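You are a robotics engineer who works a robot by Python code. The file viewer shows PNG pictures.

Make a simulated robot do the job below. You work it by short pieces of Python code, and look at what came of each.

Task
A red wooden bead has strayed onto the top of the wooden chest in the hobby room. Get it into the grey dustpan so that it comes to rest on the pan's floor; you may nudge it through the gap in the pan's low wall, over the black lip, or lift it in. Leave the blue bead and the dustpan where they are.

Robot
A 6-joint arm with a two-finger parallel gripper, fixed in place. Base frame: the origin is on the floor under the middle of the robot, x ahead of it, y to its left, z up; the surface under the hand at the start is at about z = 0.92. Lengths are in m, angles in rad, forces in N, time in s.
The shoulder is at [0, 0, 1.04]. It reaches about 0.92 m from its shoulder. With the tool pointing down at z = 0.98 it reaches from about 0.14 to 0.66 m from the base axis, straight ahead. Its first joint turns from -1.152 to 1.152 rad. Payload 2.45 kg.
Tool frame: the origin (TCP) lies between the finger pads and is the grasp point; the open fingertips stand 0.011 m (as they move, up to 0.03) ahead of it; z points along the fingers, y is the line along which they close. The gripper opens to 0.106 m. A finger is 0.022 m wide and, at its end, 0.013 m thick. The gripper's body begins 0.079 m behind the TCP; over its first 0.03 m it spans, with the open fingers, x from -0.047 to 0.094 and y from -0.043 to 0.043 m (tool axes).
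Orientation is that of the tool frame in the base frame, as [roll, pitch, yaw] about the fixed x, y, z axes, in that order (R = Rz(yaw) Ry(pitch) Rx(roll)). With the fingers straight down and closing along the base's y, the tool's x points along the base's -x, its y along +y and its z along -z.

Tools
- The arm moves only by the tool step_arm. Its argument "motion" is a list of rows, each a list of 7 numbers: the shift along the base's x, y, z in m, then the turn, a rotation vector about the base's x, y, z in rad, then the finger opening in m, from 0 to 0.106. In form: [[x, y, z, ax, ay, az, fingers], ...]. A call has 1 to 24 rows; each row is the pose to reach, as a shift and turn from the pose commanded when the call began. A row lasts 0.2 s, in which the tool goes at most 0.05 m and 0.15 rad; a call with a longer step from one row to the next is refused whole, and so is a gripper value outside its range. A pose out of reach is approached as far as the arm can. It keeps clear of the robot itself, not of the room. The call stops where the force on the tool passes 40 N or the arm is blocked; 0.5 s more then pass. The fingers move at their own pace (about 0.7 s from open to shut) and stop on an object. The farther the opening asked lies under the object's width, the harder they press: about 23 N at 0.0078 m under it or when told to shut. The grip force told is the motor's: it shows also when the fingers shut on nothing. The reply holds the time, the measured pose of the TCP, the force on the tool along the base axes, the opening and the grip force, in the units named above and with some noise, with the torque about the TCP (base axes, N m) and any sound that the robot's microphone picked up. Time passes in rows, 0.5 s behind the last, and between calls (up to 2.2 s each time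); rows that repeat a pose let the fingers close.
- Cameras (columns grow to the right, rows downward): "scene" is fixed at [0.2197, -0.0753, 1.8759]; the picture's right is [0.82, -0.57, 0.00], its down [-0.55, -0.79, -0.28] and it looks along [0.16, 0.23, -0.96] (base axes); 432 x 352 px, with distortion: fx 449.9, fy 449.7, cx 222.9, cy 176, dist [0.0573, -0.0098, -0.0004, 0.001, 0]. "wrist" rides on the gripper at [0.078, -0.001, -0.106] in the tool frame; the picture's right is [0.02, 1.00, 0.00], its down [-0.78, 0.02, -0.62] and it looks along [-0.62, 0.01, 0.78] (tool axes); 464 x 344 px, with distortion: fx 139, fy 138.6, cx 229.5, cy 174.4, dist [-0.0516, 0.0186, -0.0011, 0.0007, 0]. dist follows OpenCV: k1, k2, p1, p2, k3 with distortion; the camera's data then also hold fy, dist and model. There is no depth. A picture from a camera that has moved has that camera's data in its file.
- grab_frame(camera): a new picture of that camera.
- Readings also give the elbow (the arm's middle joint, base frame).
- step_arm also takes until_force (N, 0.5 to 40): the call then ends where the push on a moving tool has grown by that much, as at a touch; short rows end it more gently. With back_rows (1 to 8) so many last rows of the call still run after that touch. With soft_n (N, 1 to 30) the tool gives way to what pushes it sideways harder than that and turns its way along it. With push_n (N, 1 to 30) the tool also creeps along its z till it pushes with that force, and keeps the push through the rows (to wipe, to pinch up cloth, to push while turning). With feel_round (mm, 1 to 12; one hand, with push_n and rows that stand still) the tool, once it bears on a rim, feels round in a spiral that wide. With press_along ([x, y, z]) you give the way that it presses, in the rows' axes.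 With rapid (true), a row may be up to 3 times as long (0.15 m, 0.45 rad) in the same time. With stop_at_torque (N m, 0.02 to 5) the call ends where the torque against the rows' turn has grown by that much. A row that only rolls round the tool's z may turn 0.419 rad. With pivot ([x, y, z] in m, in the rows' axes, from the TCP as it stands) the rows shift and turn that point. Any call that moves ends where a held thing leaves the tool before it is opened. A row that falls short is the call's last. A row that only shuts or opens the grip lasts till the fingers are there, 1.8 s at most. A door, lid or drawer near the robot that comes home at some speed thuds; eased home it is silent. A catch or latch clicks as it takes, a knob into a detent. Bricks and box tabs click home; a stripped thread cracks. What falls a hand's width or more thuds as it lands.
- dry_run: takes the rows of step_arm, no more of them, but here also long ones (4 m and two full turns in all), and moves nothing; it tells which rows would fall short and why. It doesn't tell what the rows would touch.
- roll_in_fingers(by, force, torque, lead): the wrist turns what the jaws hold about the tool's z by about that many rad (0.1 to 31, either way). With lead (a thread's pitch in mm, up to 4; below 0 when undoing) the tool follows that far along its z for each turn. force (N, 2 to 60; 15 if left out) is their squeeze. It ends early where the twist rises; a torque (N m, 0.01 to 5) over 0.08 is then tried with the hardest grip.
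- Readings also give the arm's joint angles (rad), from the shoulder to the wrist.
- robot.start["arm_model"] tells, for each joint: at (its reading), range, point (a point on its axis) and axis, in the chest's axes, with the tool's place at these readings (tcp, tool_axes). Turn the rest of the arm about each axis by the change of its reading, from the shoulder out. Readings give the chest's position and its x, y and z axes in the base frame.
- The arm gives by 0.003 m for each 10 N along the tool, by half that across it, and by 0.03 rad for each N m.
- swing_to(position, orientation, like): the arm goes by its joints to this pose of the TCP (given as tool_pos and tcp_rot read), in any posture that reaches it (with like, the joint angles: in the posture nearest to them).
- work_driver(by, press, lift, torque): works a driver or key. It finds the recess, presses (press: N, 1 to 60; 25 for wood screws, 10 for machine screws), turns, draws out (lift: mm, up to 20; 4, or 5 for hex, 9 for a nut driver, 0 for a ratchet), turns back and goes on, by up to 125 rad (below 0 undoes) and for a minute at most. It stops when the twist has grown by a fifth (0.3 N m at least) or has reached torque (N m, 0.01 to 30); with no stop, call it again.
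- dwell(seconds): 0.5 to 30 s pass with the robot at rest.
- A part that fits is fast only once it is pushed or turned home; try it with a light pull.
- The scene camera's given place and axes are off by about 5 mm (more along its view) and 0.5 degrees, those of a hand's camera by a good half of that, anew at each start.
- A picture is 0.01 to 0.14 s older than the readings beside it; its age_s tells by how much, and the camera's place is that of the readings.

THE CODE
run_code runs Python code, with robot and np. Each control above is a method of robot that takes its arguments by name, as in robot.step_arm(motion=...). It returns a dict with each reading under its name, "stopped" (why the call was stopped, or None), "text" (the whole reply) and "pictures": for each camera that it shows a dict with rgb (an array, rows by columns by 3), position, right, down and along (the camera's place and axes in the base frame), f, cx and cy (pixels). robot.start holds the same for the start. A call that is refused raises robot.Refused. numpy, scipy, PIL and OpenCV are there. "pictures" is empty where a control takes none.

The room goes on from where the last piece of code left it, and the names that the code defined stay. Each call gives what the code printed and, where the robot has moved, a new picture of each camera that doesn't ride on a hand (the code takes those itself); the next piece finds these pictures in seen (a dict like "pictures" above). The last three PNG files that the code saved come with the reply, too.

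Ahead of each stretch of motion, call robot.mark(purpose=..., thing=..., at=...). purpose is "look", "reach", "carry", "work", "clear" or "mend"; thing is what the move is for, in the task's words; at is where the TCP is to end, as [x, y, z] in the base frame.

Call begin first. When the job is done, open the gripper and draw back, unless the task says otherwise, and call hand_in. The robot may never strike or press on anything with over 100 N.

Request:
begin()

```text
The code runs in /workdir/runs/start0.
clock: 0.0
tool_pos: [0.4212, 0.0401, 1.2441]
tcp_rot: [3.14, 0.001, -3.139]
contact_force: [-0.9, 0.6, 0.4]
ft_torque: [-0.01, 0.01, 0.0]
gripper_width: 0.1063
finger_force: 0.1
joint angles: [-0.094, 0.202, 0.0, 1.124, 0.0, 1.569, 0.094]
elbow: [0.0633, 0.0069, 1.3449]
chest position: [0.0007, 0.0001, 1.0396]
chest axes: [[1.0, 0.0002, 0.0], [-0.0002, 1.0, 0.0], [0.0, 0.0, 1.0]]
at 0 s; pictures: scene
```

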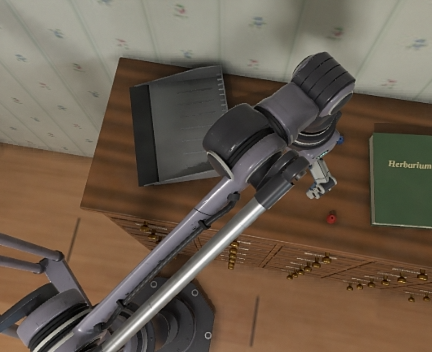

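```python
from PIL import Image
import cv2
print({k:v for k,v in robot.start.items() if k not in('pictures',)})
s=robot.grab_frame(camera='scene'); w=robot.grab_frame(camera='wrist')
print(s.keys()); 
def save(p,name,scale=3,box=None):
    im=Image.fromarray(p['rgb'])
    if box: im=im.crop(box)
    im=im.resize((im.width*scale,im.height*scale),Image.BICUBIC); im.save(name)
S0=s['pictures']['scene'];W0=w['pictures']['wrist']
for p in (S0,W0): print({k:v for k,v in p.items() if k!='rgb'})
save(S0,'s0.png');save(W0,'w0.png')
```

```text
{'stopped': None, 'text': 'clock: 0.0\ntool_pos: [0.4212, 0.0401, 1.2441]\ntcp_rot: [3.14, 0.001, -3.139]\ncontact_force: [-0.9, 0.6, 0.4]\nft_torque: [-0.01, 0.01, 0.0]\ngripper_width: 0.1063\nfinger_force: 0.1\njoint angles: [-0.094, 0.202, 0.0, 1.124, 0.0, 1.569, 0.094]\nelbow: [0.0633, 0.0069, 1.3449]\nchest position: [0.0007, 0.0001, 1.0396]\nchest axes: [[1.0, 0.0002, 0.0], [-0.0002, 1.0, 0.0], [0.0, 0.0, 1.0]]', 'clock': 0.0, 'tool_pos': [0.4212, 0.0401, 1.2441], 'tcp_rot': [3.14, 0.001, -3.139], 'contact_force': [-0.9, 0.6, 0.4], 'ft_torque': [-0.01, 0.01, 0.0], 'gripper_width': 0.1063, 'finger_force': 0.1, 'joint angles': [-0.094, 0.202, 0.0, 1.124, 0.0, 1.569, 0.094], 'elbow': [0.0633, 0.0069, 1.3449], 'chest position': [0.0007, 0.0001, 1.0396], 'chest axes': [[1.0, 0.0002, 0.0], [-0.0002, 1.0, 0.0], [0.0, 0.0, 1.0]], 'arm_model': {'at': [-0.09512, 0.20298, 0.0, 1.12382, 0.00087, 1.56975, 0.09425], 'range': [[-1.11701, 1.11701], [-0.90757, 1.46608], [0.0, 0.0], [0.48869, 2.9147], [-2.86234, 2.86234], [-2.00713, 2.00713], [-3.00197, 3.00197]], 'point': [[0.0, 0.0, -0.115], [0.0, 0.0, 0.0], [0.0188, 0.0018, 0.0917], [0.0626, 0.006, 0.3056], [0.3211, 0.0306, 0.4301], [0.4207, 0.0401, 0.4301], [0.4207, 0.0402, 0.3661]], 'axis': [[0.0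, 0.0, -1.0], [0.0, 0.0, 0.0], [0.0, 0.0, 0.0], [0.0, 0.0, 0.0], [0.9955, 0.095, 0.0], [-0.095, 0.9955, 0.0008], [0.0009, 0.0009, -1.0]], 'slides': [False, False, False, False, False, False, False], 'tcp': [0.4209, 0.0403, 0.2041], 'tool_axes': [[-1.0, -0.0008, -0.0009], [-0.0008, 1.0, 0.0009], [0.0009, 0.0009, -1.0]]}}
dict_keys(['stopped', 'text', 'taken', 'pictures'])
{'position': array([ 0.2197, -0.0753,  1.8759]), 'right': array([ 0.8206, -0.5715,  0.    ]), 'down': array([-0.5484, -0.7874, -0.2815]), 'along': array([ 0.1609,  0.231 , -0.9596]), 'f': 449.9, 'cx': 222.9, 'cy': 176.0, 'fy': 449.7, 'dist': array([ 0.0573, -0.0098, -0.0004,  0.001 ,  0.    ]), 'model': 'radial', 'age_s': 0.043}
{'position': array([0.3434, 0.0372, 1.3494]), 'right': array([-2.290e-02,  9.997e-01,  5.000e-04]), 'down': array([0.7823, 0.0176, 0.6227]), 'along': array([ 0.6226,  0.0147, -0.7824]), 'f': 139.0, 'cx': 229.5, 'cy': 174.4, 'fy': 138.6, 'dist': array([-0.0516,  0.0186, -0.0011,  0.0007,  0.    ]), 'model': 'radial', 'age_s': 0.026}
at 0 s; pictures: s0.png, w0.png
```

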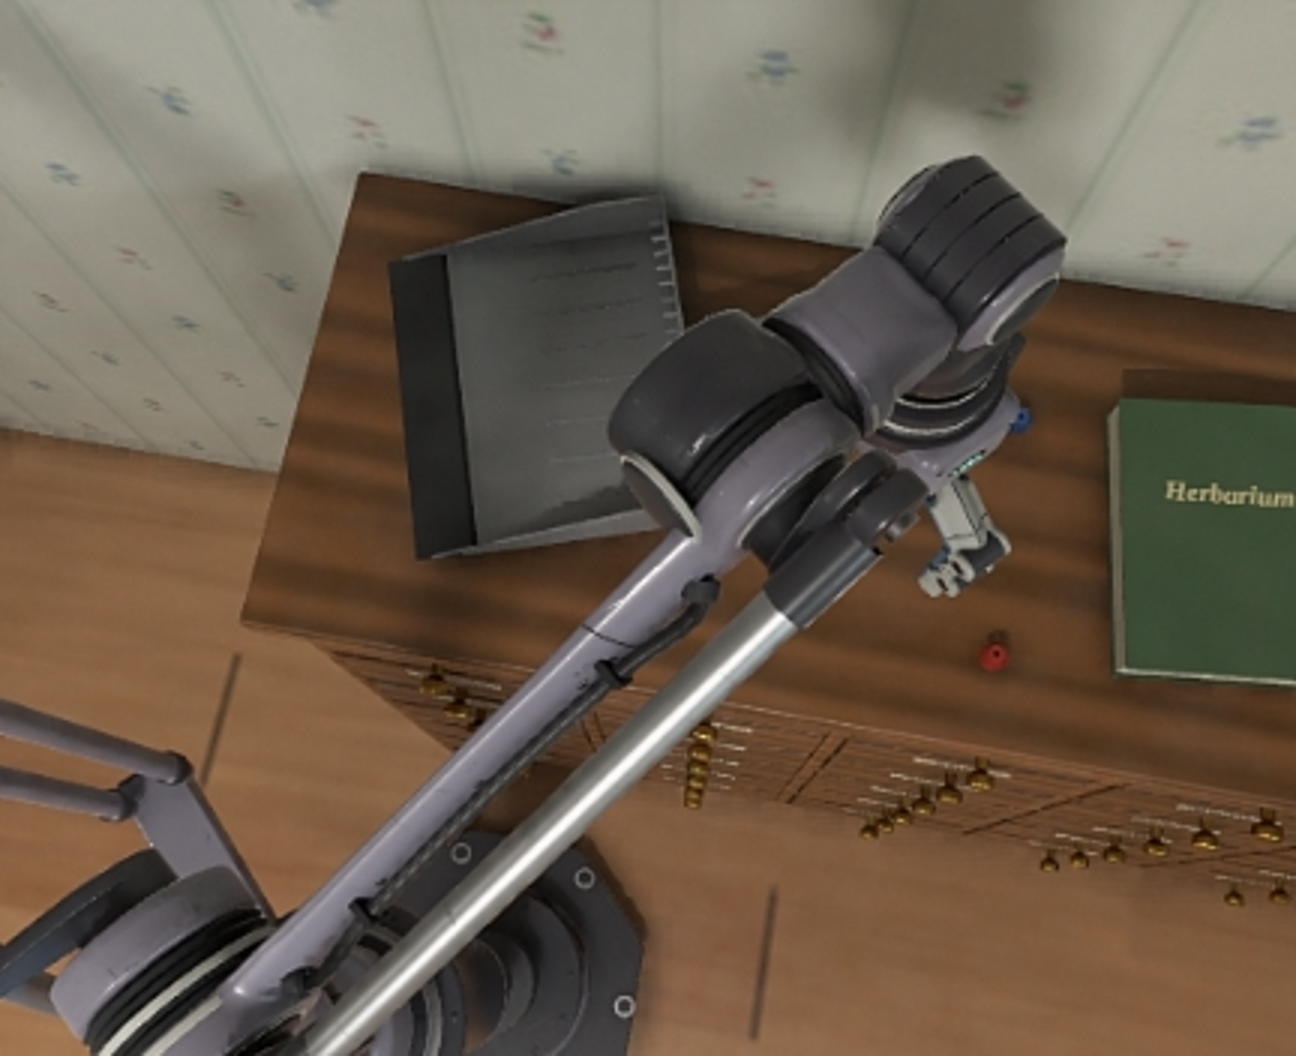

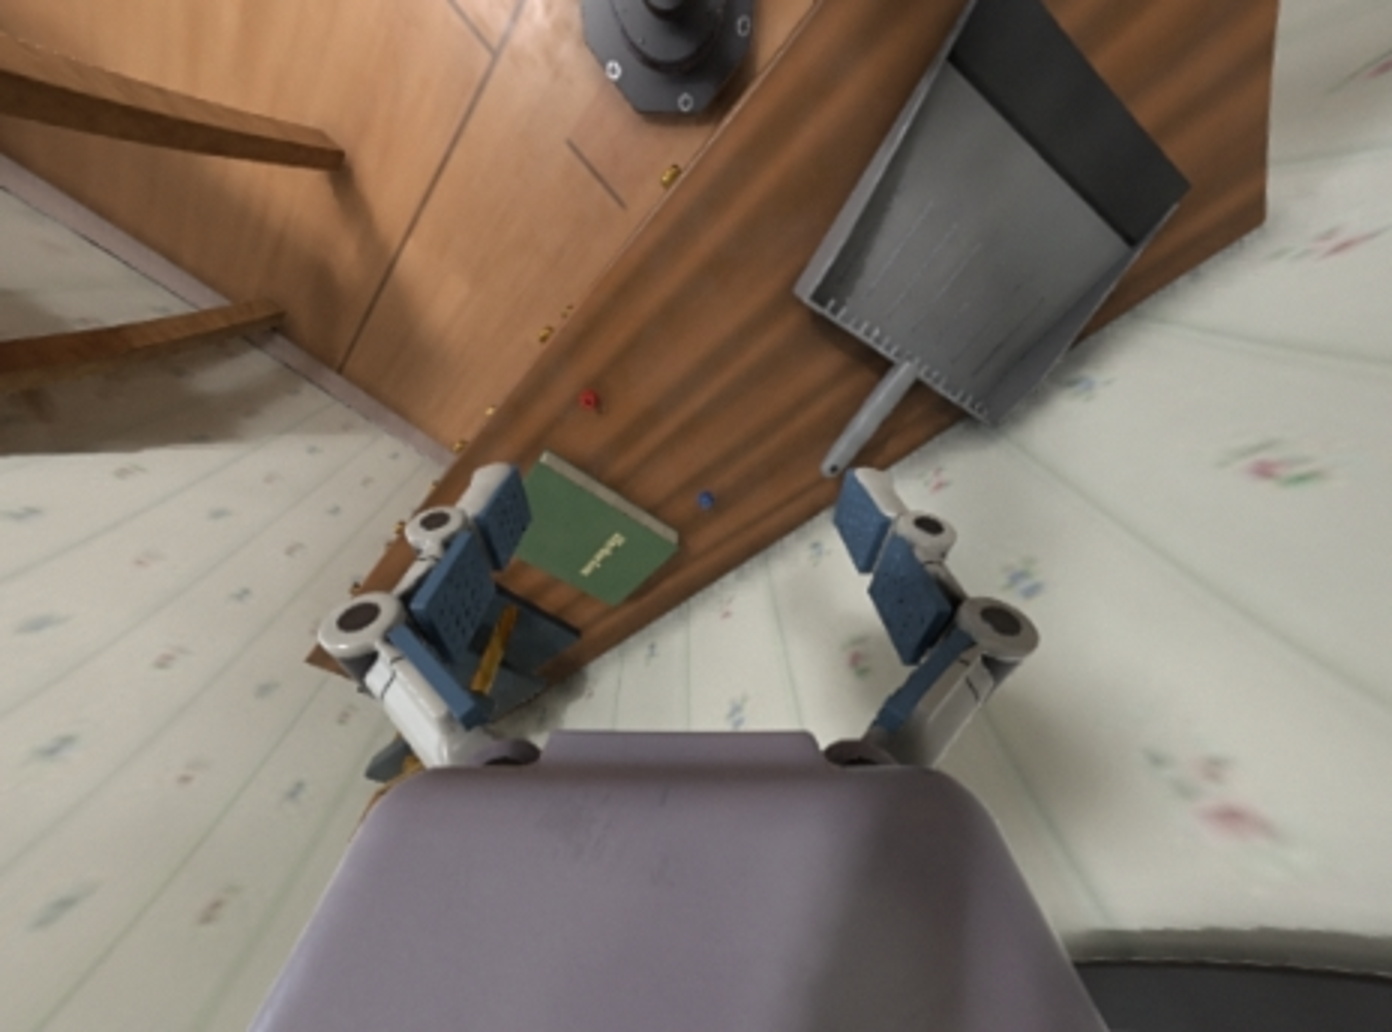

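```python
def ray(p,u,v):
    K=np.array([[p['f'],0,p['cx']],[0,p.get('fy',p['f']),p['cy']],[0,0,1]])
    xy=cv2.undistortPointsIter(np.array([[[u,v]]],float),K,np.array(p['dist'],float),None,None,(3,100,1e-9))[0,0]
    d=xy[0]*np.array(p['right'])+xy[1]*np.array(p['down'])+np.array(p['along'])
    return np.array(p['position']),d/np.linalg.norm(d)
def onz(p,u,v,z):
    o,d=ray(p,u,v); return o+d*(z-o[2])/d[2]
def tri(*rs):
    A=np.zeros((3,3));b=np.zeros(3)
    for o,d in rs:
        M=np.eye(3)-np.outer(d,d);A+=M;b+=M@o
    x=np.linalg.solve(A,b)
    return x,[np.linalg.norm(np.cross(x-o,d)) for o,d in rs]
def proj(p,X):
    X=np.atleast_2d(X)-np.array(p['position'])
    R=np.array([p['right'],p['down'],p['along']])
    K=np.array([[p['f'],0,p['cx']],[0,p.get('fy',p['f']),p['cy']],[0,0,1]])
    return cv2.projectPoints((X@R.T).astype(float),np.zeros(3),np.zeros(3),K,np.array(p['dist'],float))[0][:,0]
def red(p,box):
    a=p['rgb'].astype(float)[box[1]:box[3],box[0]:box[2]]
    m=(a[...,0]>2.3*a[...,1])&(a[...,0]>60)
    ys,xs=np.nonzero(m); return xs.mean()+box[0],ys.mean()+box[1],m.sum(),np.ptp(xs)+1,np.ptp(ys)+1
np.set_printoptions(precision=4,suppress=True)
rs=red(S0,(320,205,345,232));rw=red(W0,(186,122,208,145));print(rs,rw)
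print(tri(ray(S0,*rs[:2]),ray(W0,*rw[:2])))
print(onz(S0,*rs[:2],0.93),onz(W0,*rw[:2],0.93))
c=lambda u,v:((u+.5)/3-.5,(v+.5)/3-.5)
for n,a,b in [('blue',(1021,420),(706,499)),('lip far',(389,263),(1190,185)),('lip far in',(446,256),(1135,246)),('lip near in',(476,545),(949,61)),('back far top',(661,194),(994,425)),('chest corner',(361,173),(1265,221)),('book',(1118,671),(546,452))]:
    print(n,tri(ray(S0,*c(*a)),ray(W0,*c(*b))))
save(S0,'a.png',14,(305,192,360,245));save(W0,'b.png',14,(170,108,225,160));save(W0,'c.png',6,(250,0,410,170))
```

```text
(np.float64(330.8235294117647), np.float64(218.1764705882353), np.int64(68), np.int64(10), np.int64(9)) (np.float64(196.14285714285714), np.float64(132.1904761904762), np.int64(21), np.int64(5), np.int64(5))
(array([ 0.503 , -0.0564,  0.955 ]), [np.float64(0.0022117976971871203), np.float64(0.002211797697187008)])
[ 0.5129 -0.0552  0.93  ] [ 0.5107 -0.0629  0.93  ]
blue (array([0.6392, 0.0683, 0.9302]), [np.float64(0.004263476113139031), np.float64(0.004263476113139064)])
lip far (array([0.3257, 0.4755, 0.8855]), [np.float64(0.0021434335005217427), np.float64(0.0021434335005216043)])
lip far in (array([0.366 , 0.4483, 0.8989]), [np.float64(0.0007918506292755925), np.float64(0.0007918506292755908)])
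lip near in (array([0.2563, 0.2321, 0.8948]), [np.float64(0.002042562452723531), np.float64(0.0020425624527234034)])
back far top (array([0.5335, 0.3859, 0.9197]), [np.float64(0.0008901821095950869), np.float64(0.0008901821095950149)])
chest corner (array([0.3505, 0.5572, 0.8877]), [np.float64(0.0009646189201355084), np.float64(0.0009646189201356824)])
book (array([ 0.5691, -0.1136,  0.9462]), [np.float64(0.002313844833575011), np.float64(0.0023138448335752633)])
at 0 s; pictures: a.png, b.png, c.png
```

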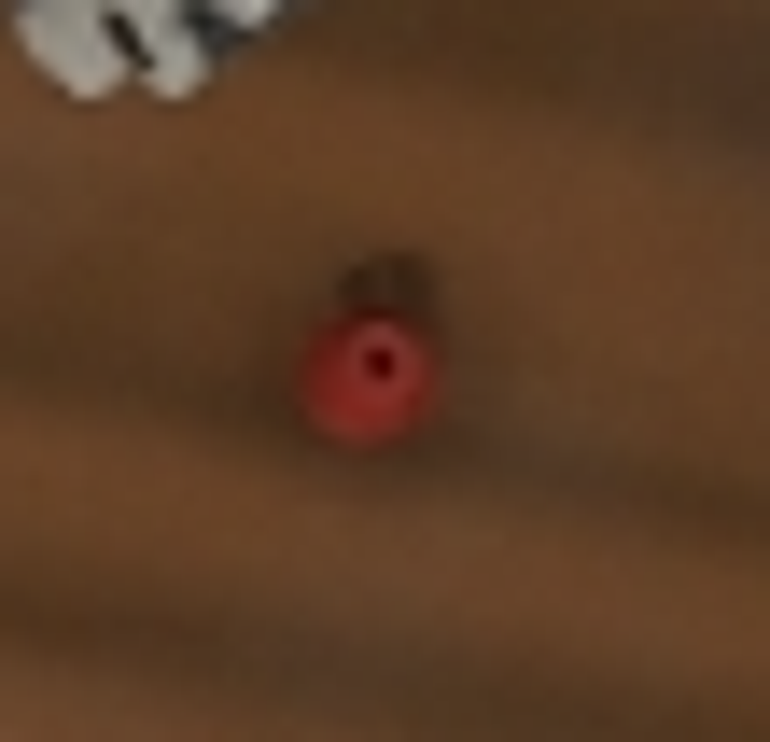

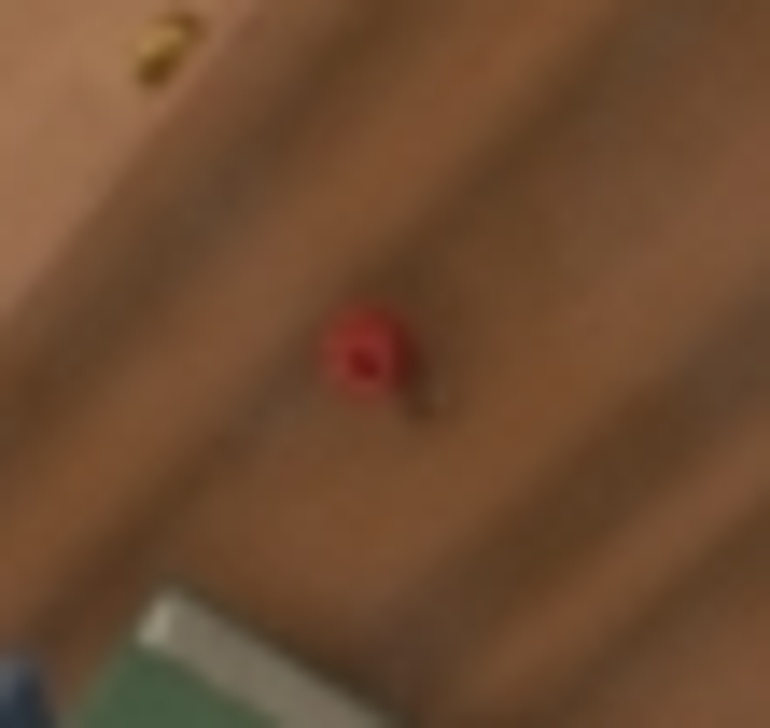

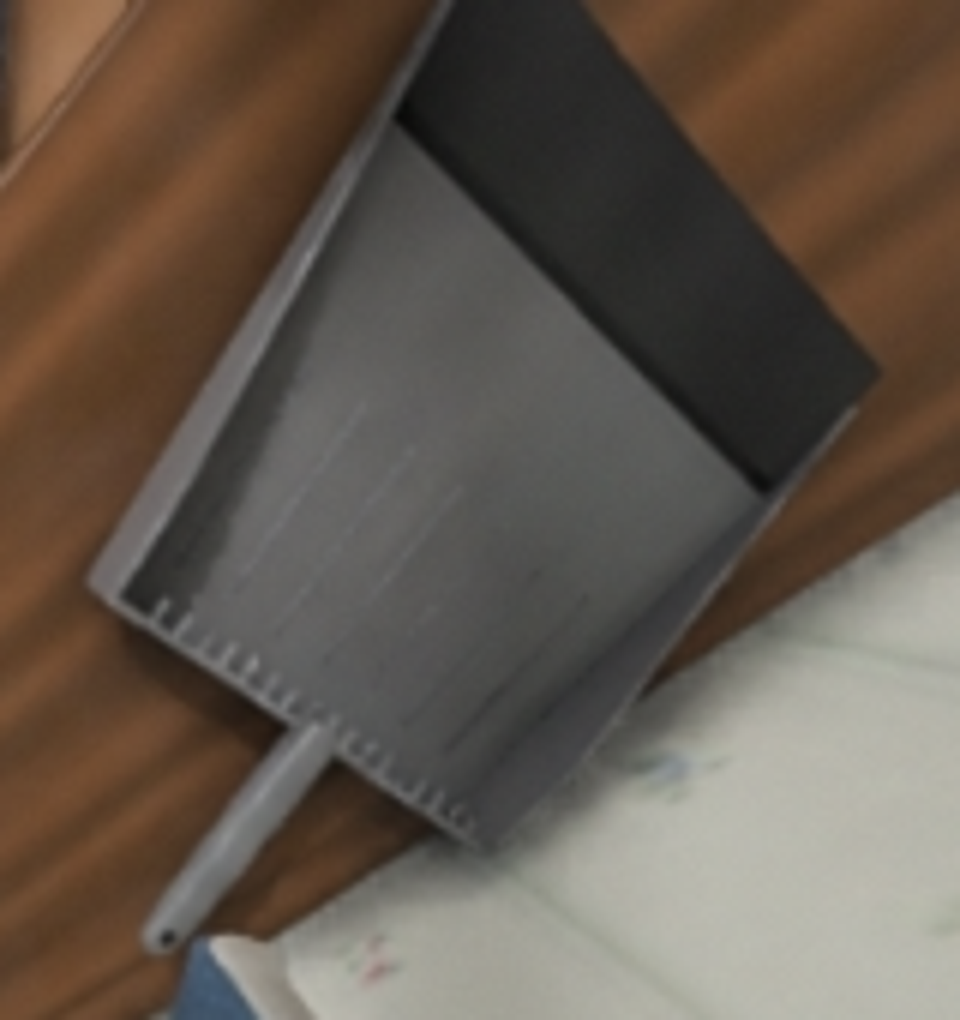

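```python
from scipy.spatial.transform import Rotation as Rot
cmd=np.array(robot.start['tool_pos']); gw=0.106
def line(d,n,g0,g1,rv=(0,0,0)):
    rows=[]
    for i in range(1,n+1):
        t=i/n; s=t*t*(3-2*t)
        rows.append([*(np.array(d)*s),*(np.array(rv)*s),g1])
    return [[float(x) for x in r] for r in rows]
tgt=np.array([0.511,-0.060,1.015])
rows=line(tgt-cmd,10,0.106,0.046)
print(robot.dry_run(motion=rows)['text'])
robot.mark(purpose='reach',thing='red bead',at=[0.511,-0.060,0.952])
r=robot.step_arm(motion=rows);print(r['text']);cmd=tgt
W1=robot.grab_frame(camera='wrist')['pictures']['wrist'];print({k:v for k,v in W1.items() if k!='rgb'})
save(W1,'w1.png')
```

```text
every row is in reach
clock: 2.5
tool_pos: [0.5116, -0.0605, 1.0135]
tcp_rot: [3.14, 0.001, -3.141]
contact_force: [-0.6, -0.6, 0.2]
ft_torque: [0.03, -0.02, -0.03]
gripper_width: 0.0462
finger_force: 0.1
joint angles: [0.119, 0.459, 0.0, 1.852, 0.002, 1.571, -0.119]
elbow: [0.1364, -0.0162, 1.3209]
joints allow a turn about the tool's z of: [2.967, -2.793]
chest position: [0.0007, 0.0001, 1.0396]
chest axes: [[1.0, 0.0, 0.0], [0.0, 1.0, 0.0], [0.0, 0.0, 1.0]]
{'position': array([ 0.4341, -0.0623,  1.1202]), 'right': array([-0.0229,  0.9998,  0.0004]), 'down': array([0.7831, 0.0178, 0.6217]), 'along': array([ 0.6215,  0.0146, -0.7833]), 'f': 139.0, 'cx': 229.5, 'cy': 174.4, 'fy': 138.6, 'dist': array([-0.0516,  0.0186, -0.0011,  0.0007,  0.    ]), 'model': 'radial', 'age_s': 0.039}
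at 2 s; pictures: scene, w1.png
```

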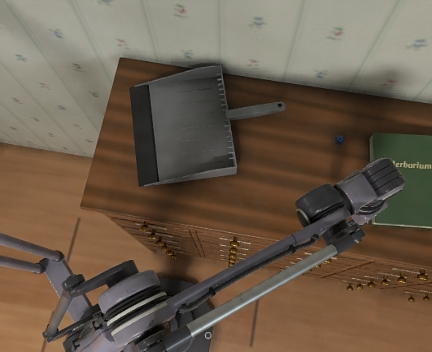

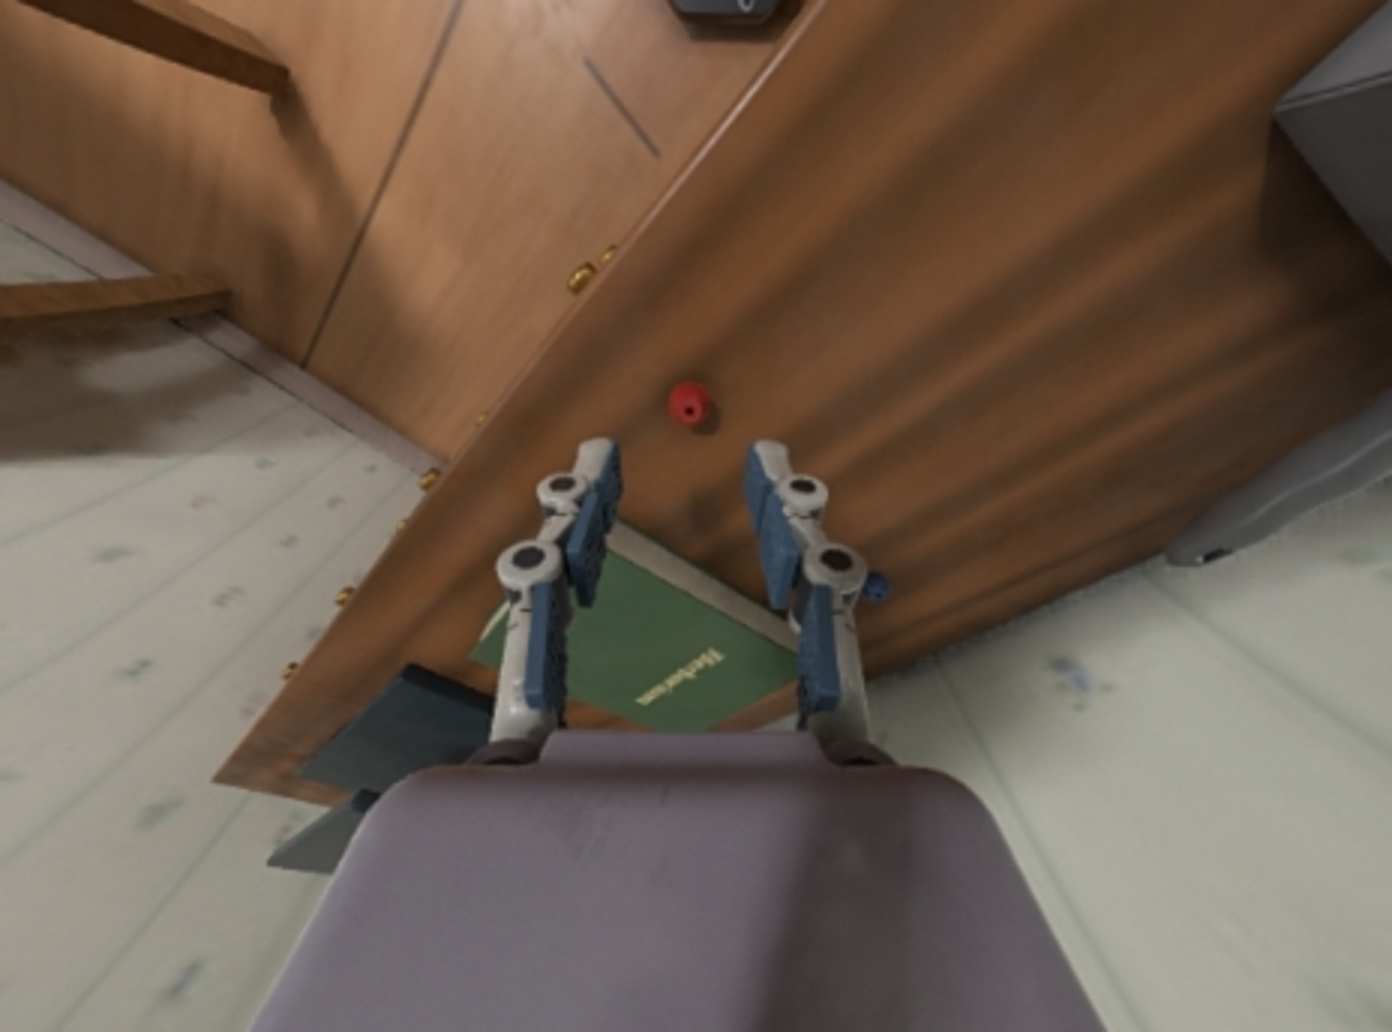

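```python
def avg(cam,n=6):
    ps=[robot.grab_frame(camera=cam)['pictures'][cam] for _ in range(n)]
    p=dict(ps[0]); p['rgb']=np.mean([q['rgb'] for q in ps],0).round().astype(np.uint8)
    for k in('position','right','down','along'): p[k]=np.mean([q[k] for q in ps],0)
    return p
W1=avg('wrist');S1=avg('scene')
print(W1['position'])
r1=red(W1,(215,120,245,148));print(r1)
print('w0w1',tri(ray(W0,*rw[:2]),ray(W1,*r1[:2])))
print('s w1',tri(ray(S0,*rs[:2]),ray(W1,*r1[:2])))
for z in(.92,.93,.94):print(onz(W1,*r1[:2],z))
print('blue',tri(ray(W0,*c(706,499)),ray(W1,*c(875,586))))
print('corner',tri(ray(W0,*c(305,659)),ray(W1,*c(212,780))))
print('handle hole',tri(ray(W0,*c(834,468)),ray(W1,*c(1215,556))))
# plane sweep
def ortho(p,z,xs,ys):
    X,Y=np.meshgrid(xs,ys,indexing='ij');P=np.c_[X.ravel(),Y.ravel(),np.full(X.size,z)]
    uv=proj(p,P).astype(np.float32).reshape(X.shape+(2,))
    return cv2.remap(p['rgb'],uv[...,0],uv[...,1],cv2.INTER_CUBIC)
xs=np.arange(0.8,0.15,-0.0012);ys=np.arange(0.56,-0.2,-0.0012)
Image.fromarray(np.hstack([ortho(p,0.92,xs,ys) for p in (S1,W0,W1)])).save('o.png')
save(W1,'a.png',9,(165,110,295,215));save(S1,'b.png',6,(110,50,300,200))
```

```text
[ 0.4341 -0.0623  1.1202]
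(np.float64(229.19444444444446), np.float64(133.83333333333334), np.int64(144), np.int64(14), np.int64(14))
w0w1 (array([ 0.5076, -0.061 ,  0.9384]), [np.float64(0.00020570418249080626), np.float64(0.00020570418249071999)])
s w1 (array([ 0.5149, -0.0579,  0.9221]), [np.float64(0.002935797474707699), np.float64(0.0029357974747076477)])
[ 0.5153 -0.0608  0.92  ]
[ 0.5112 -0.0609  0.93  ]
[ 0.5072 -0.061   0.94  ]
blue (array([0.6342, 0.0647, 0.9323]), [np.float64(0.0011475233169628957), np.float64(0.00114752331696313)])
corner (array([ 1.0211, -0.6582,  0.9228]), [np.float64(0.0018727148793897831), np.float64(0.0018727148793895078)])
handle hole (array([0.5604, 0.1913, 0.9792]), [np.float64(0.00012465856963725955), np.float64(0.00012465856963706046)])
at 2 s; pictures: o.png, a.png, b.png
```

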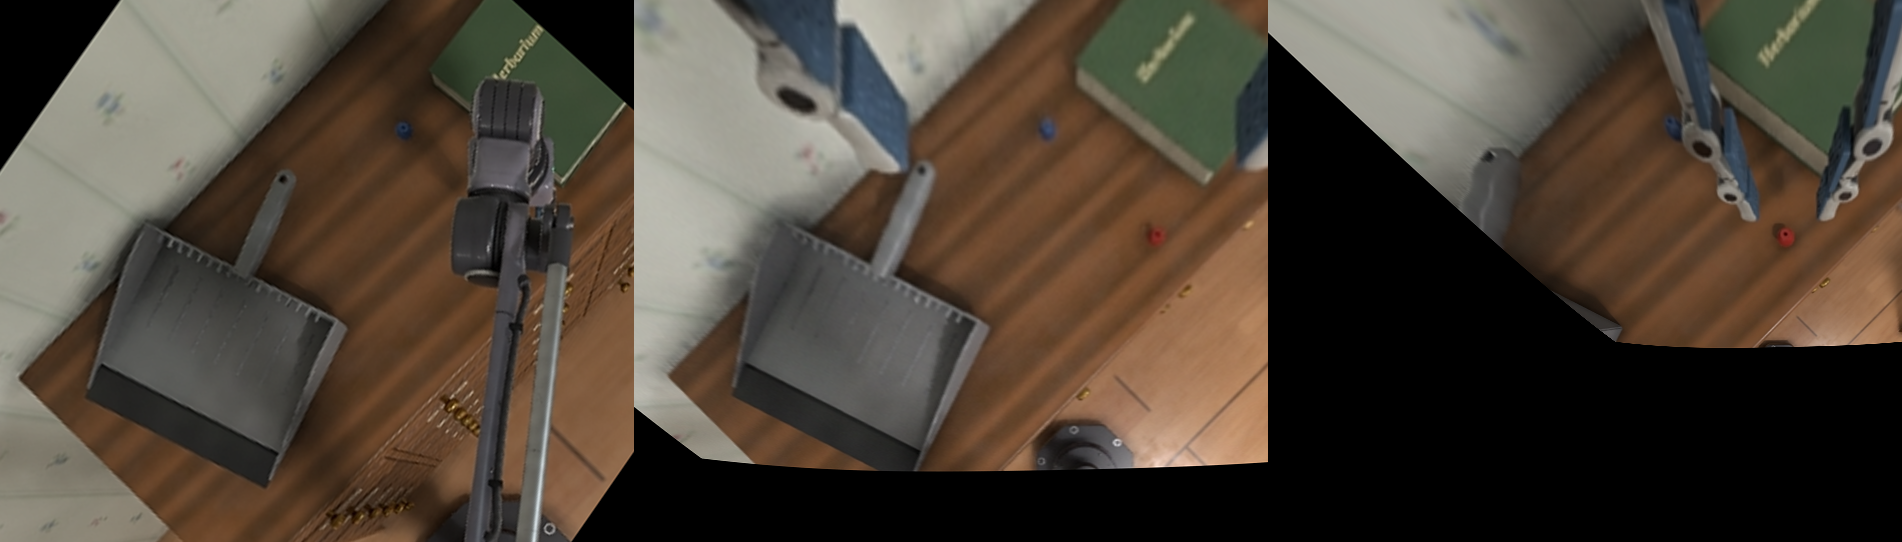

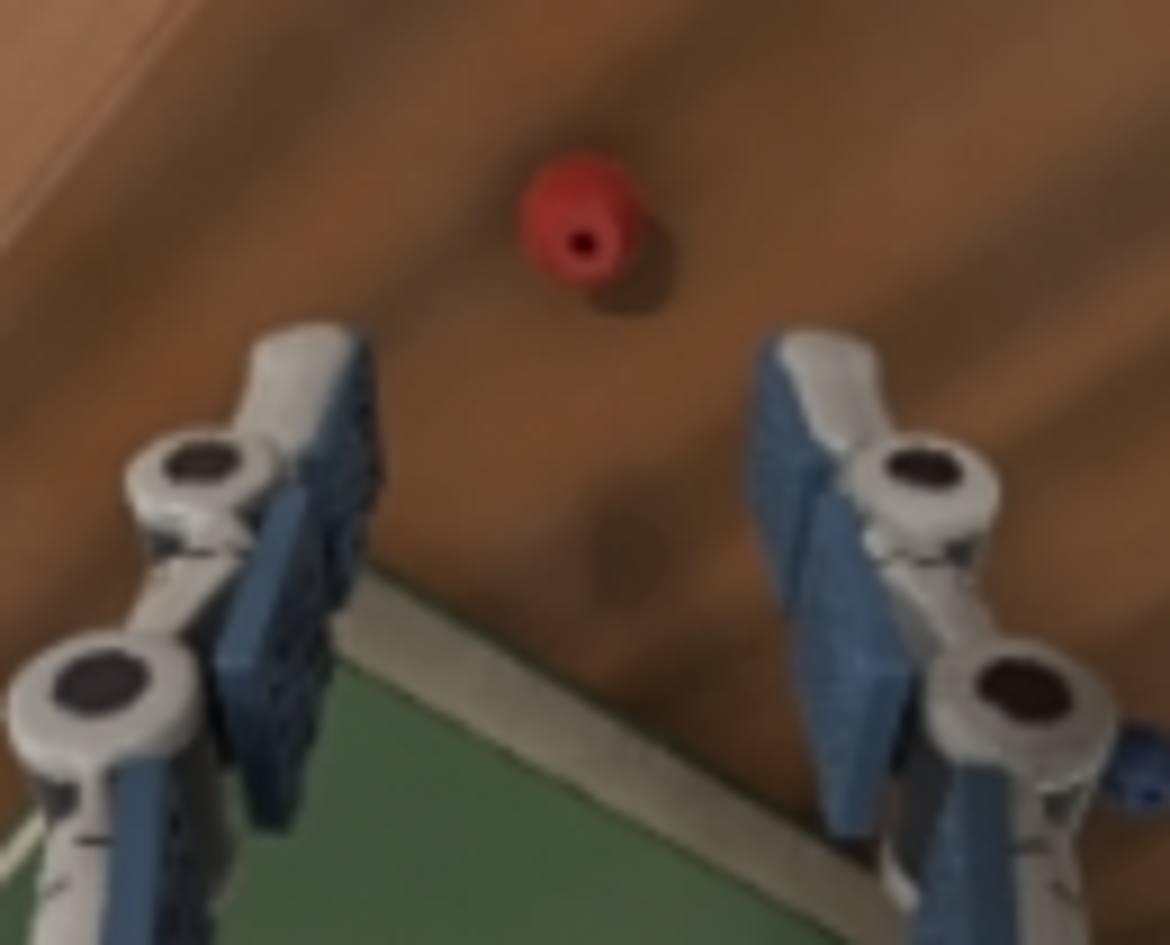

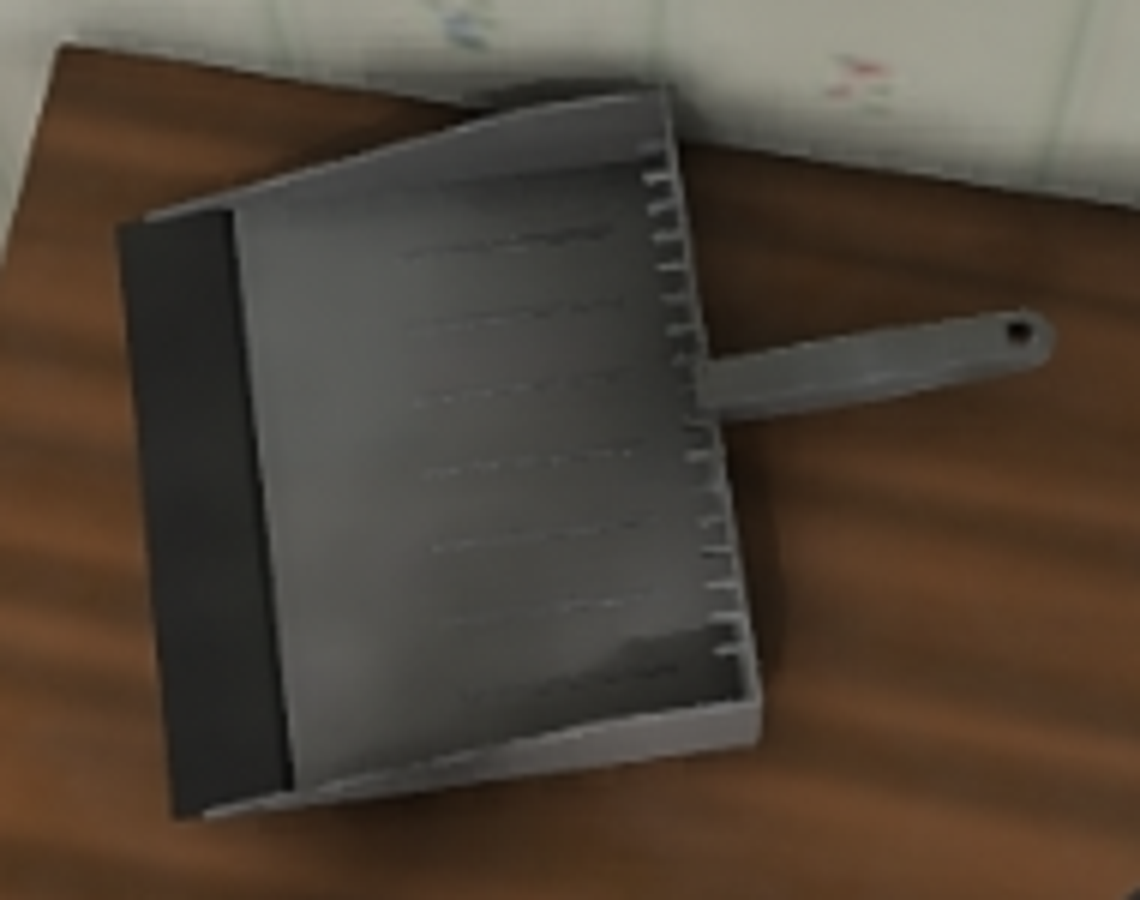

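```python
tcp=np.array(r['tool_pos'])
c9=lambda u,v:(165+(u+.5)/9-.5,110+(v+.5)/9-.5)
for (a,b,dx) in [((362,330),(775,337),-0.011),((383,470),(748,480),0.011)]:
    for q in (a,b):
        o,d=ray(W1,*c9(*q)); P=o+d*(tcp[0]+dx-o[0])/d[0]; print(P-tcp)
    for z in (0.02,0.025,0.03): print(z,onz(W1,*c9(*a),tcp[2]-z)-tcp,onz(W1,*c9(*b),tcp[2]-z)-tcp)
from scipy.ndimage import gaussian_filter as gf
xs=np.arange(0.62,0.33,-0.001);ys=np.arange(0.16,-0.10,-0.001)
X,Y=np.meshgrid(xs,ys,indexing='ij')
m=(X+Y*1.02>0.385)&((X<0.50)|(Y>0.05))&(Y<0.12)&(X>0.37)&(X<0.58)&(Y>-0.09)
for z in np.arange(0.905,0.945,0.0025):
    A=[ortho(p,z,xs,ys).astype(float).mean(2) for p in (W0,W1)]
    A=[gf(np.log(a+5),2.5)-gf(np.log(a+5),10) for a in A]
    print(round(z,4),np.corrcoef(A[0][m],A[1][m])[0,1].round(3))
print('hole',tri(ray(W0,170+366.5/14-.5,108+363.5/14-.5),ray(W1,*c9(583,243))))
for z in (.93,.935): print(np.linalg.norm(onz(W1,*c9(521,217),z)-onz(W1,*c9(642,219),z)))
```

```text
[-0.011  -0.0257 -0.0232]
[-0.011   0.0217 -0.0235]
0.02 [-0.0126 -0.0251 -0.02  ] [-0.0128  0.0211 -0.02  ]
0.025 [-0.0101 -0.026  -0.025 ] [-0.0102  0.022  -0.025 ]
0.03 [-0.0075 -0.027  -0.03  ] [-0.0077  0.0229 -0.03  ]
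[ 0.011  -0.0255 -0.0276]
[ 0.011   0.0212 -0.0268]
0.02 [ 0.006  -0.0242 -0.02  ] [ 0.0065  0.02   -0.02  ]
0.025 [ 0.0093 -0.0251 -0.025 ] [ 0.0098  0.0209 -0.025 ]
0.03 [ 0.0126 -0.0259 -0.03  ] [ 0.0131  0.0218 -0.03  ]
0.905 0.105
0.9075 0.111
0.91 0.129
0.9125 0.142
0.915 0.152
0.9175 0.171
0.92 0.18
0.9225 0.192
0.925 0.204
0.9275 0.204
0.93 0.208
0.9325 0.206
0.935 0.194
0.9375 0.186
0.94 0.17
0.9425 0.148
hole (array([ 0.508 , -0.0608,  0.9471]), [np.float64(4.3891391925787496e-05), np.float64(4.3891391925956746e-05)])
0.019117835231002443
0.01861526332692772
at 2 s; pictures: none, as the robot has not moved
```

```python
robot.mark(purpose='reach',thing='red bead',at=[0.509,-0.0587,0.964])
d=np.array([-0.0025,0.0018,-0.0495])
r=robot.step_arm(motion=line(d,6,0.046,0.046));print(r['text']);cmd=cmd+d
W2=avg('wrist');print(W2['position'])
r2=red(W2,(210,125,250,175));print(r2)
print('w1w2',tri(ray(W2,*r2[:2]),ray(W1,*r1[:2])))
print('w0w2',tri(ray(W2,*r2[:2]),ray(W0,*rw[:2])))
save(W2,'a.png',9,(165,110,295,215));save(W2,'w2.png')
```

```text
clock: 3.9
tool_pos: [0.5079, -0.0585, 0.9644]
tcp_rot: [-3.141, 0.001, -3.141]
contact_force: [1.3, 0.5, -1.6]
ft_torque: [-0.01, 0.0, 0.05]
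gripper_width: 0.0462
finger_force: 0.0
joint angles: [0.115, 0.501, 0.0, 2.011, 0.0, 1.569, -0.115]
elbow: [0.1497, -0.0179, 1.3125]
joints allow a turn about the tool's z of: [2.967, -2.793]
chest position: [0.0007, 0.0001, 1.0396]
chest axes: [[1.0, 0.0, 0.0], [0.0, 1.0, 0.0], [0.0, 0.0, 1.0]]
[ 0.4287 -0.0601  1.0703]
(np.float64(227.54901960784315), np.float64(153.328431372549), np.int64(204), np.int64(16), np.int64(17))
w1w2 (array([ 0.5164, -0.0606,  0.9172]), [np.float64(0.00019755420009711657), np.float64(0.0001975542000971139)])
w0w2 (array([ 0.5078, -0.0611,  0.9344]), [np.float64(0.0012814461061996815), np.float64(0.0012814461061998292)])
at 4 s; pictures: scene, a.png, w2.png
```

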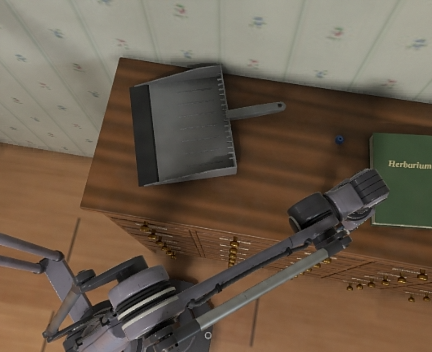

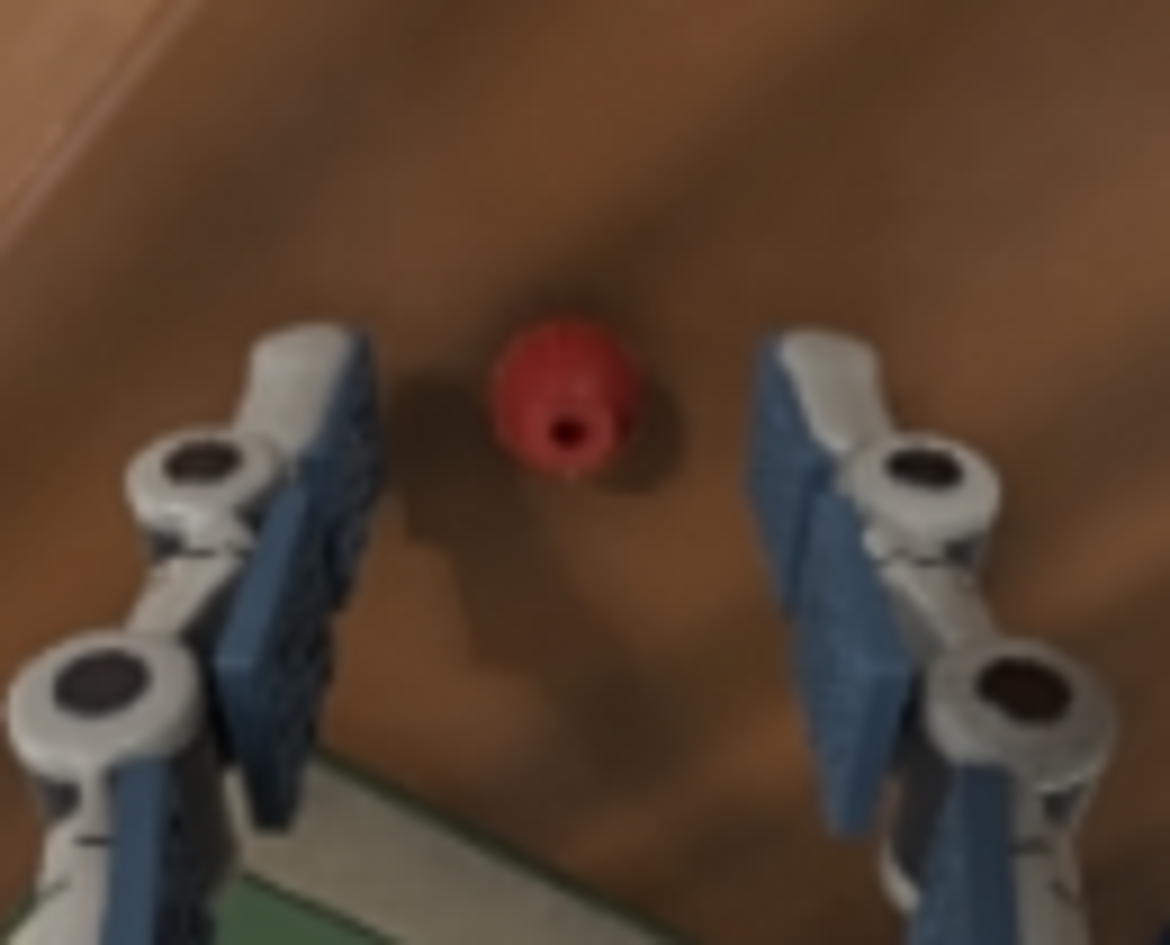

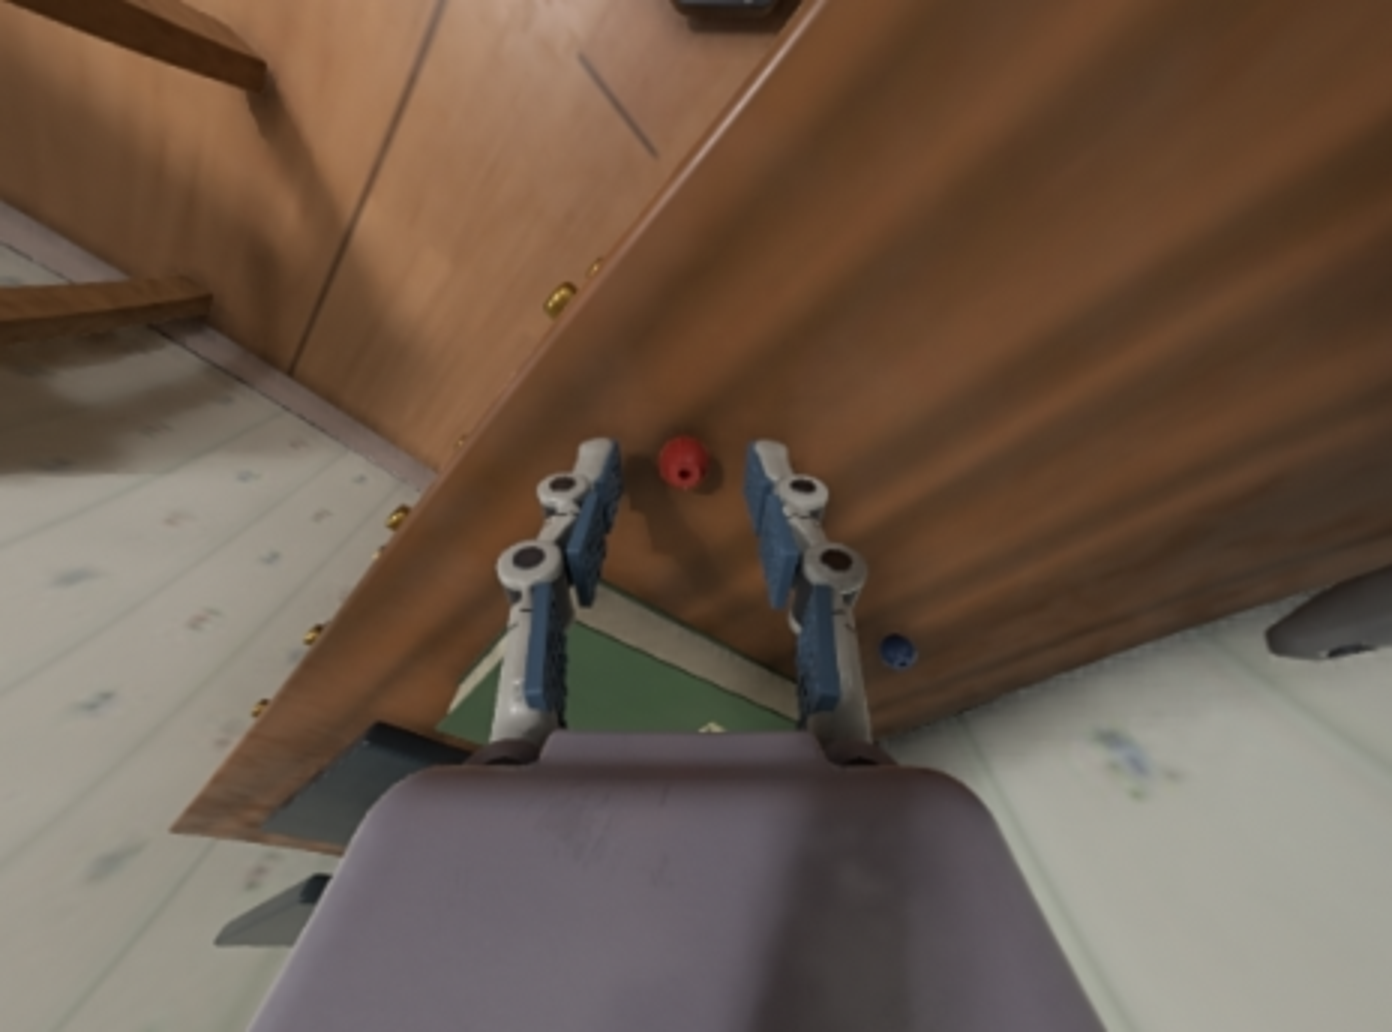

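```python
def blue(p,box):
    a=p['rgb'].astype(float)[box[1]:box[3],box[0]:box[2]]
    m=(a[...,2]>1.0*a[...,0])
    ys,xs=np.nonzero(m); return xs.mean()+box[0],ys.mean()+box[1],m.sum()
b0=blue(W0,(228,159,243,174));b2=blue(W2,(291,207,309,227));print(b0,b2)
print('blue',tri(ray(W0,*b0[:2]),ray(W2,*b2[:2])), tri(ray(W1,*c(874,586)),ray(W2,*b2[:2])))
print('corner',tri(ray(W0,*c(305,659)),ray(W2,*c(169,830))),tri(ray(W1,*c(212,780)),ray(W2,*c(169,830))))
for z in (.928,.932,.936):print(onz(W2,*r2[:2],z))
print(W2['along'],W1['along'])
for (a,b,dx) in [((362,330),(775,337),-0.011),((383,470),(748,480),0.011)]:
    for z in (0.936,0.939,0.942): print(z,onz(W2,*c9(*a),z),onz(W2,*c9(*b),z))
c6=lambda u,v:(110+(u+.5)/6-.5,50+(v+.5)/6-.5)
for n,q in dict(fl=(236,212),fr=(296,790),bl=(645,160),br=(760,742),mid=(500,455)).items(): print(n,onz(S1,*c6(*q),0.925))
```

```text
(np.float64(234.8421052631579), np.float64(166.1578947368421), np.int64(19)) (np.float64(298.7291666666667), np.float64(217.125), np.int64(96))
blue (array([0.6358, 0.065 , 0.93  ]), [np.float64(0.002044330282041952), np.float64(0.0020443302820421262)]) (array([0.6395, 0.0689, 0.9257]), [np.float64(0.0003958528795939595), np.float64(0.00039585287959386105)])
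corner (array([ 1.0253, -0.6639,  0.9198]), [np.float64(0.0009296874266112803), np.float64(0.0009296874266113078)]) (array([ 1.0424, -0.6785,  0.9158]), [np.float64(0.0009702241504714604), np.float64(0.0009702241504714927)])
[ 0.5102 -0.0604  0.928 ]
[ 0.5079 -0.0604  0.932 ]
[ 0.5056 -0.0604  0.936 ]
[ 0.6217  0.0148 -0.7831] [ 0.6215  0.0146 -0.7833]
0.936 [ 0.4975 -0.0848  0.936 ] [ 0.4974 -0.0358  0.936 ]
0.939 [ 0.4959 -0.0842  0.939 ] [ 0.4958 -0.0363  0.939 ]
0.942 [ 0.4944 -0.0837  0.942 ] [ 0.4943 -0.0369  0.942 ]
0.936 [ 0.5173 -0.0838  0.936 ] [ 0.5178 -0.0369  0.936 ]
0.939 [ 0.5153 -0.0832  0.939 ] [ 0.5158 -0.0374  0.939 ]
0.942 [ 0.5133 -0.0827  0.942 ] [ 0.5138 -0.0379  0.942 ]
fl [0.3641 0.434  0.925 ]
fr [0.2571 0.224  0.925 ]
bl [0.5075 0.3618 0.925 ]
br [0.4069 0.142  0.925 ]
mid [0.3917 0.2911 0.925 ]
at 4 s; pictures: none, as the robot has not moved
```

```python
robot.mark(purpose='reach',thing='red bead',at=[0.510,-0.0585,0.9535])
d=np.array([0.002,0,-0.011])
rows=line(d,3,0.046,0.046)
rows+= [[*map(float,d),g] for g in (0.03,0.013)]
r=robot.step_arm(motion=rows);print(r['text']);cmd=cmd+d
W3=avg('wrist');print(W3['position'],red(W3,(210,125,250,180)))
save(W3,'a.png',9,(165,110,295,215))
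```

```text
Traceback (most recent call last):
  File "code8", line 6, in <module>
    r=robot.step_arm(motion=rows);print(r['text']);cmd=cmd+d
Refused: a row must be a list of 7 entries
at 4 s; pictures: none, as the robot has not moved
```

```python
rows=line(d,3,0.046,0.046)
rows+= [[*map(float,d),0,0,0,g] for g in (0.03,0.013)]
r=robot.step_arm(motion=rows);print(r['text']);cmd=cmd+d
W3=avg('wrist');print(W3['position'],red(W3,(210,125,250,180)))
save(W3,'a.png',9,(165,110,295,215))
```

```text
clock: 5.9
tool_pos: [0.5112, -0.0585, 0.9534]
tcp_rot: [-3.141, 0.001, -3.141]
contact_force: [0.0, 0.0, 0.5]
mean force: [-0.23, -0.01, -0.01]
ft_torque: [-0.01, 0.0, -0.02]
gripper_width: 0.0186
finger_force: 13.3
joint angles: [0.115, 0.527, 0.0, 2.04, 0.0, 1.569, -0.115]
elbow: [0.1549, -0.0178, 1.3076]
joints allow a turn about the tool's z of: [2.967, -2.793]
chest position: [0.0007, 0.0001, 1.0396]
chest axes: [[1.0, 0.0, 0.0], [0.0, 1.0, 0.0], [0.0, 0.0, 1.0]]
[ 0.4329 -0.0612  1.0598] (np.float64(227.19354838709677), np.float64(154.40645161290323), np.int64(155), np.int64(13), np.int64(16))
at 6 s; pictures: scene, a.png
```

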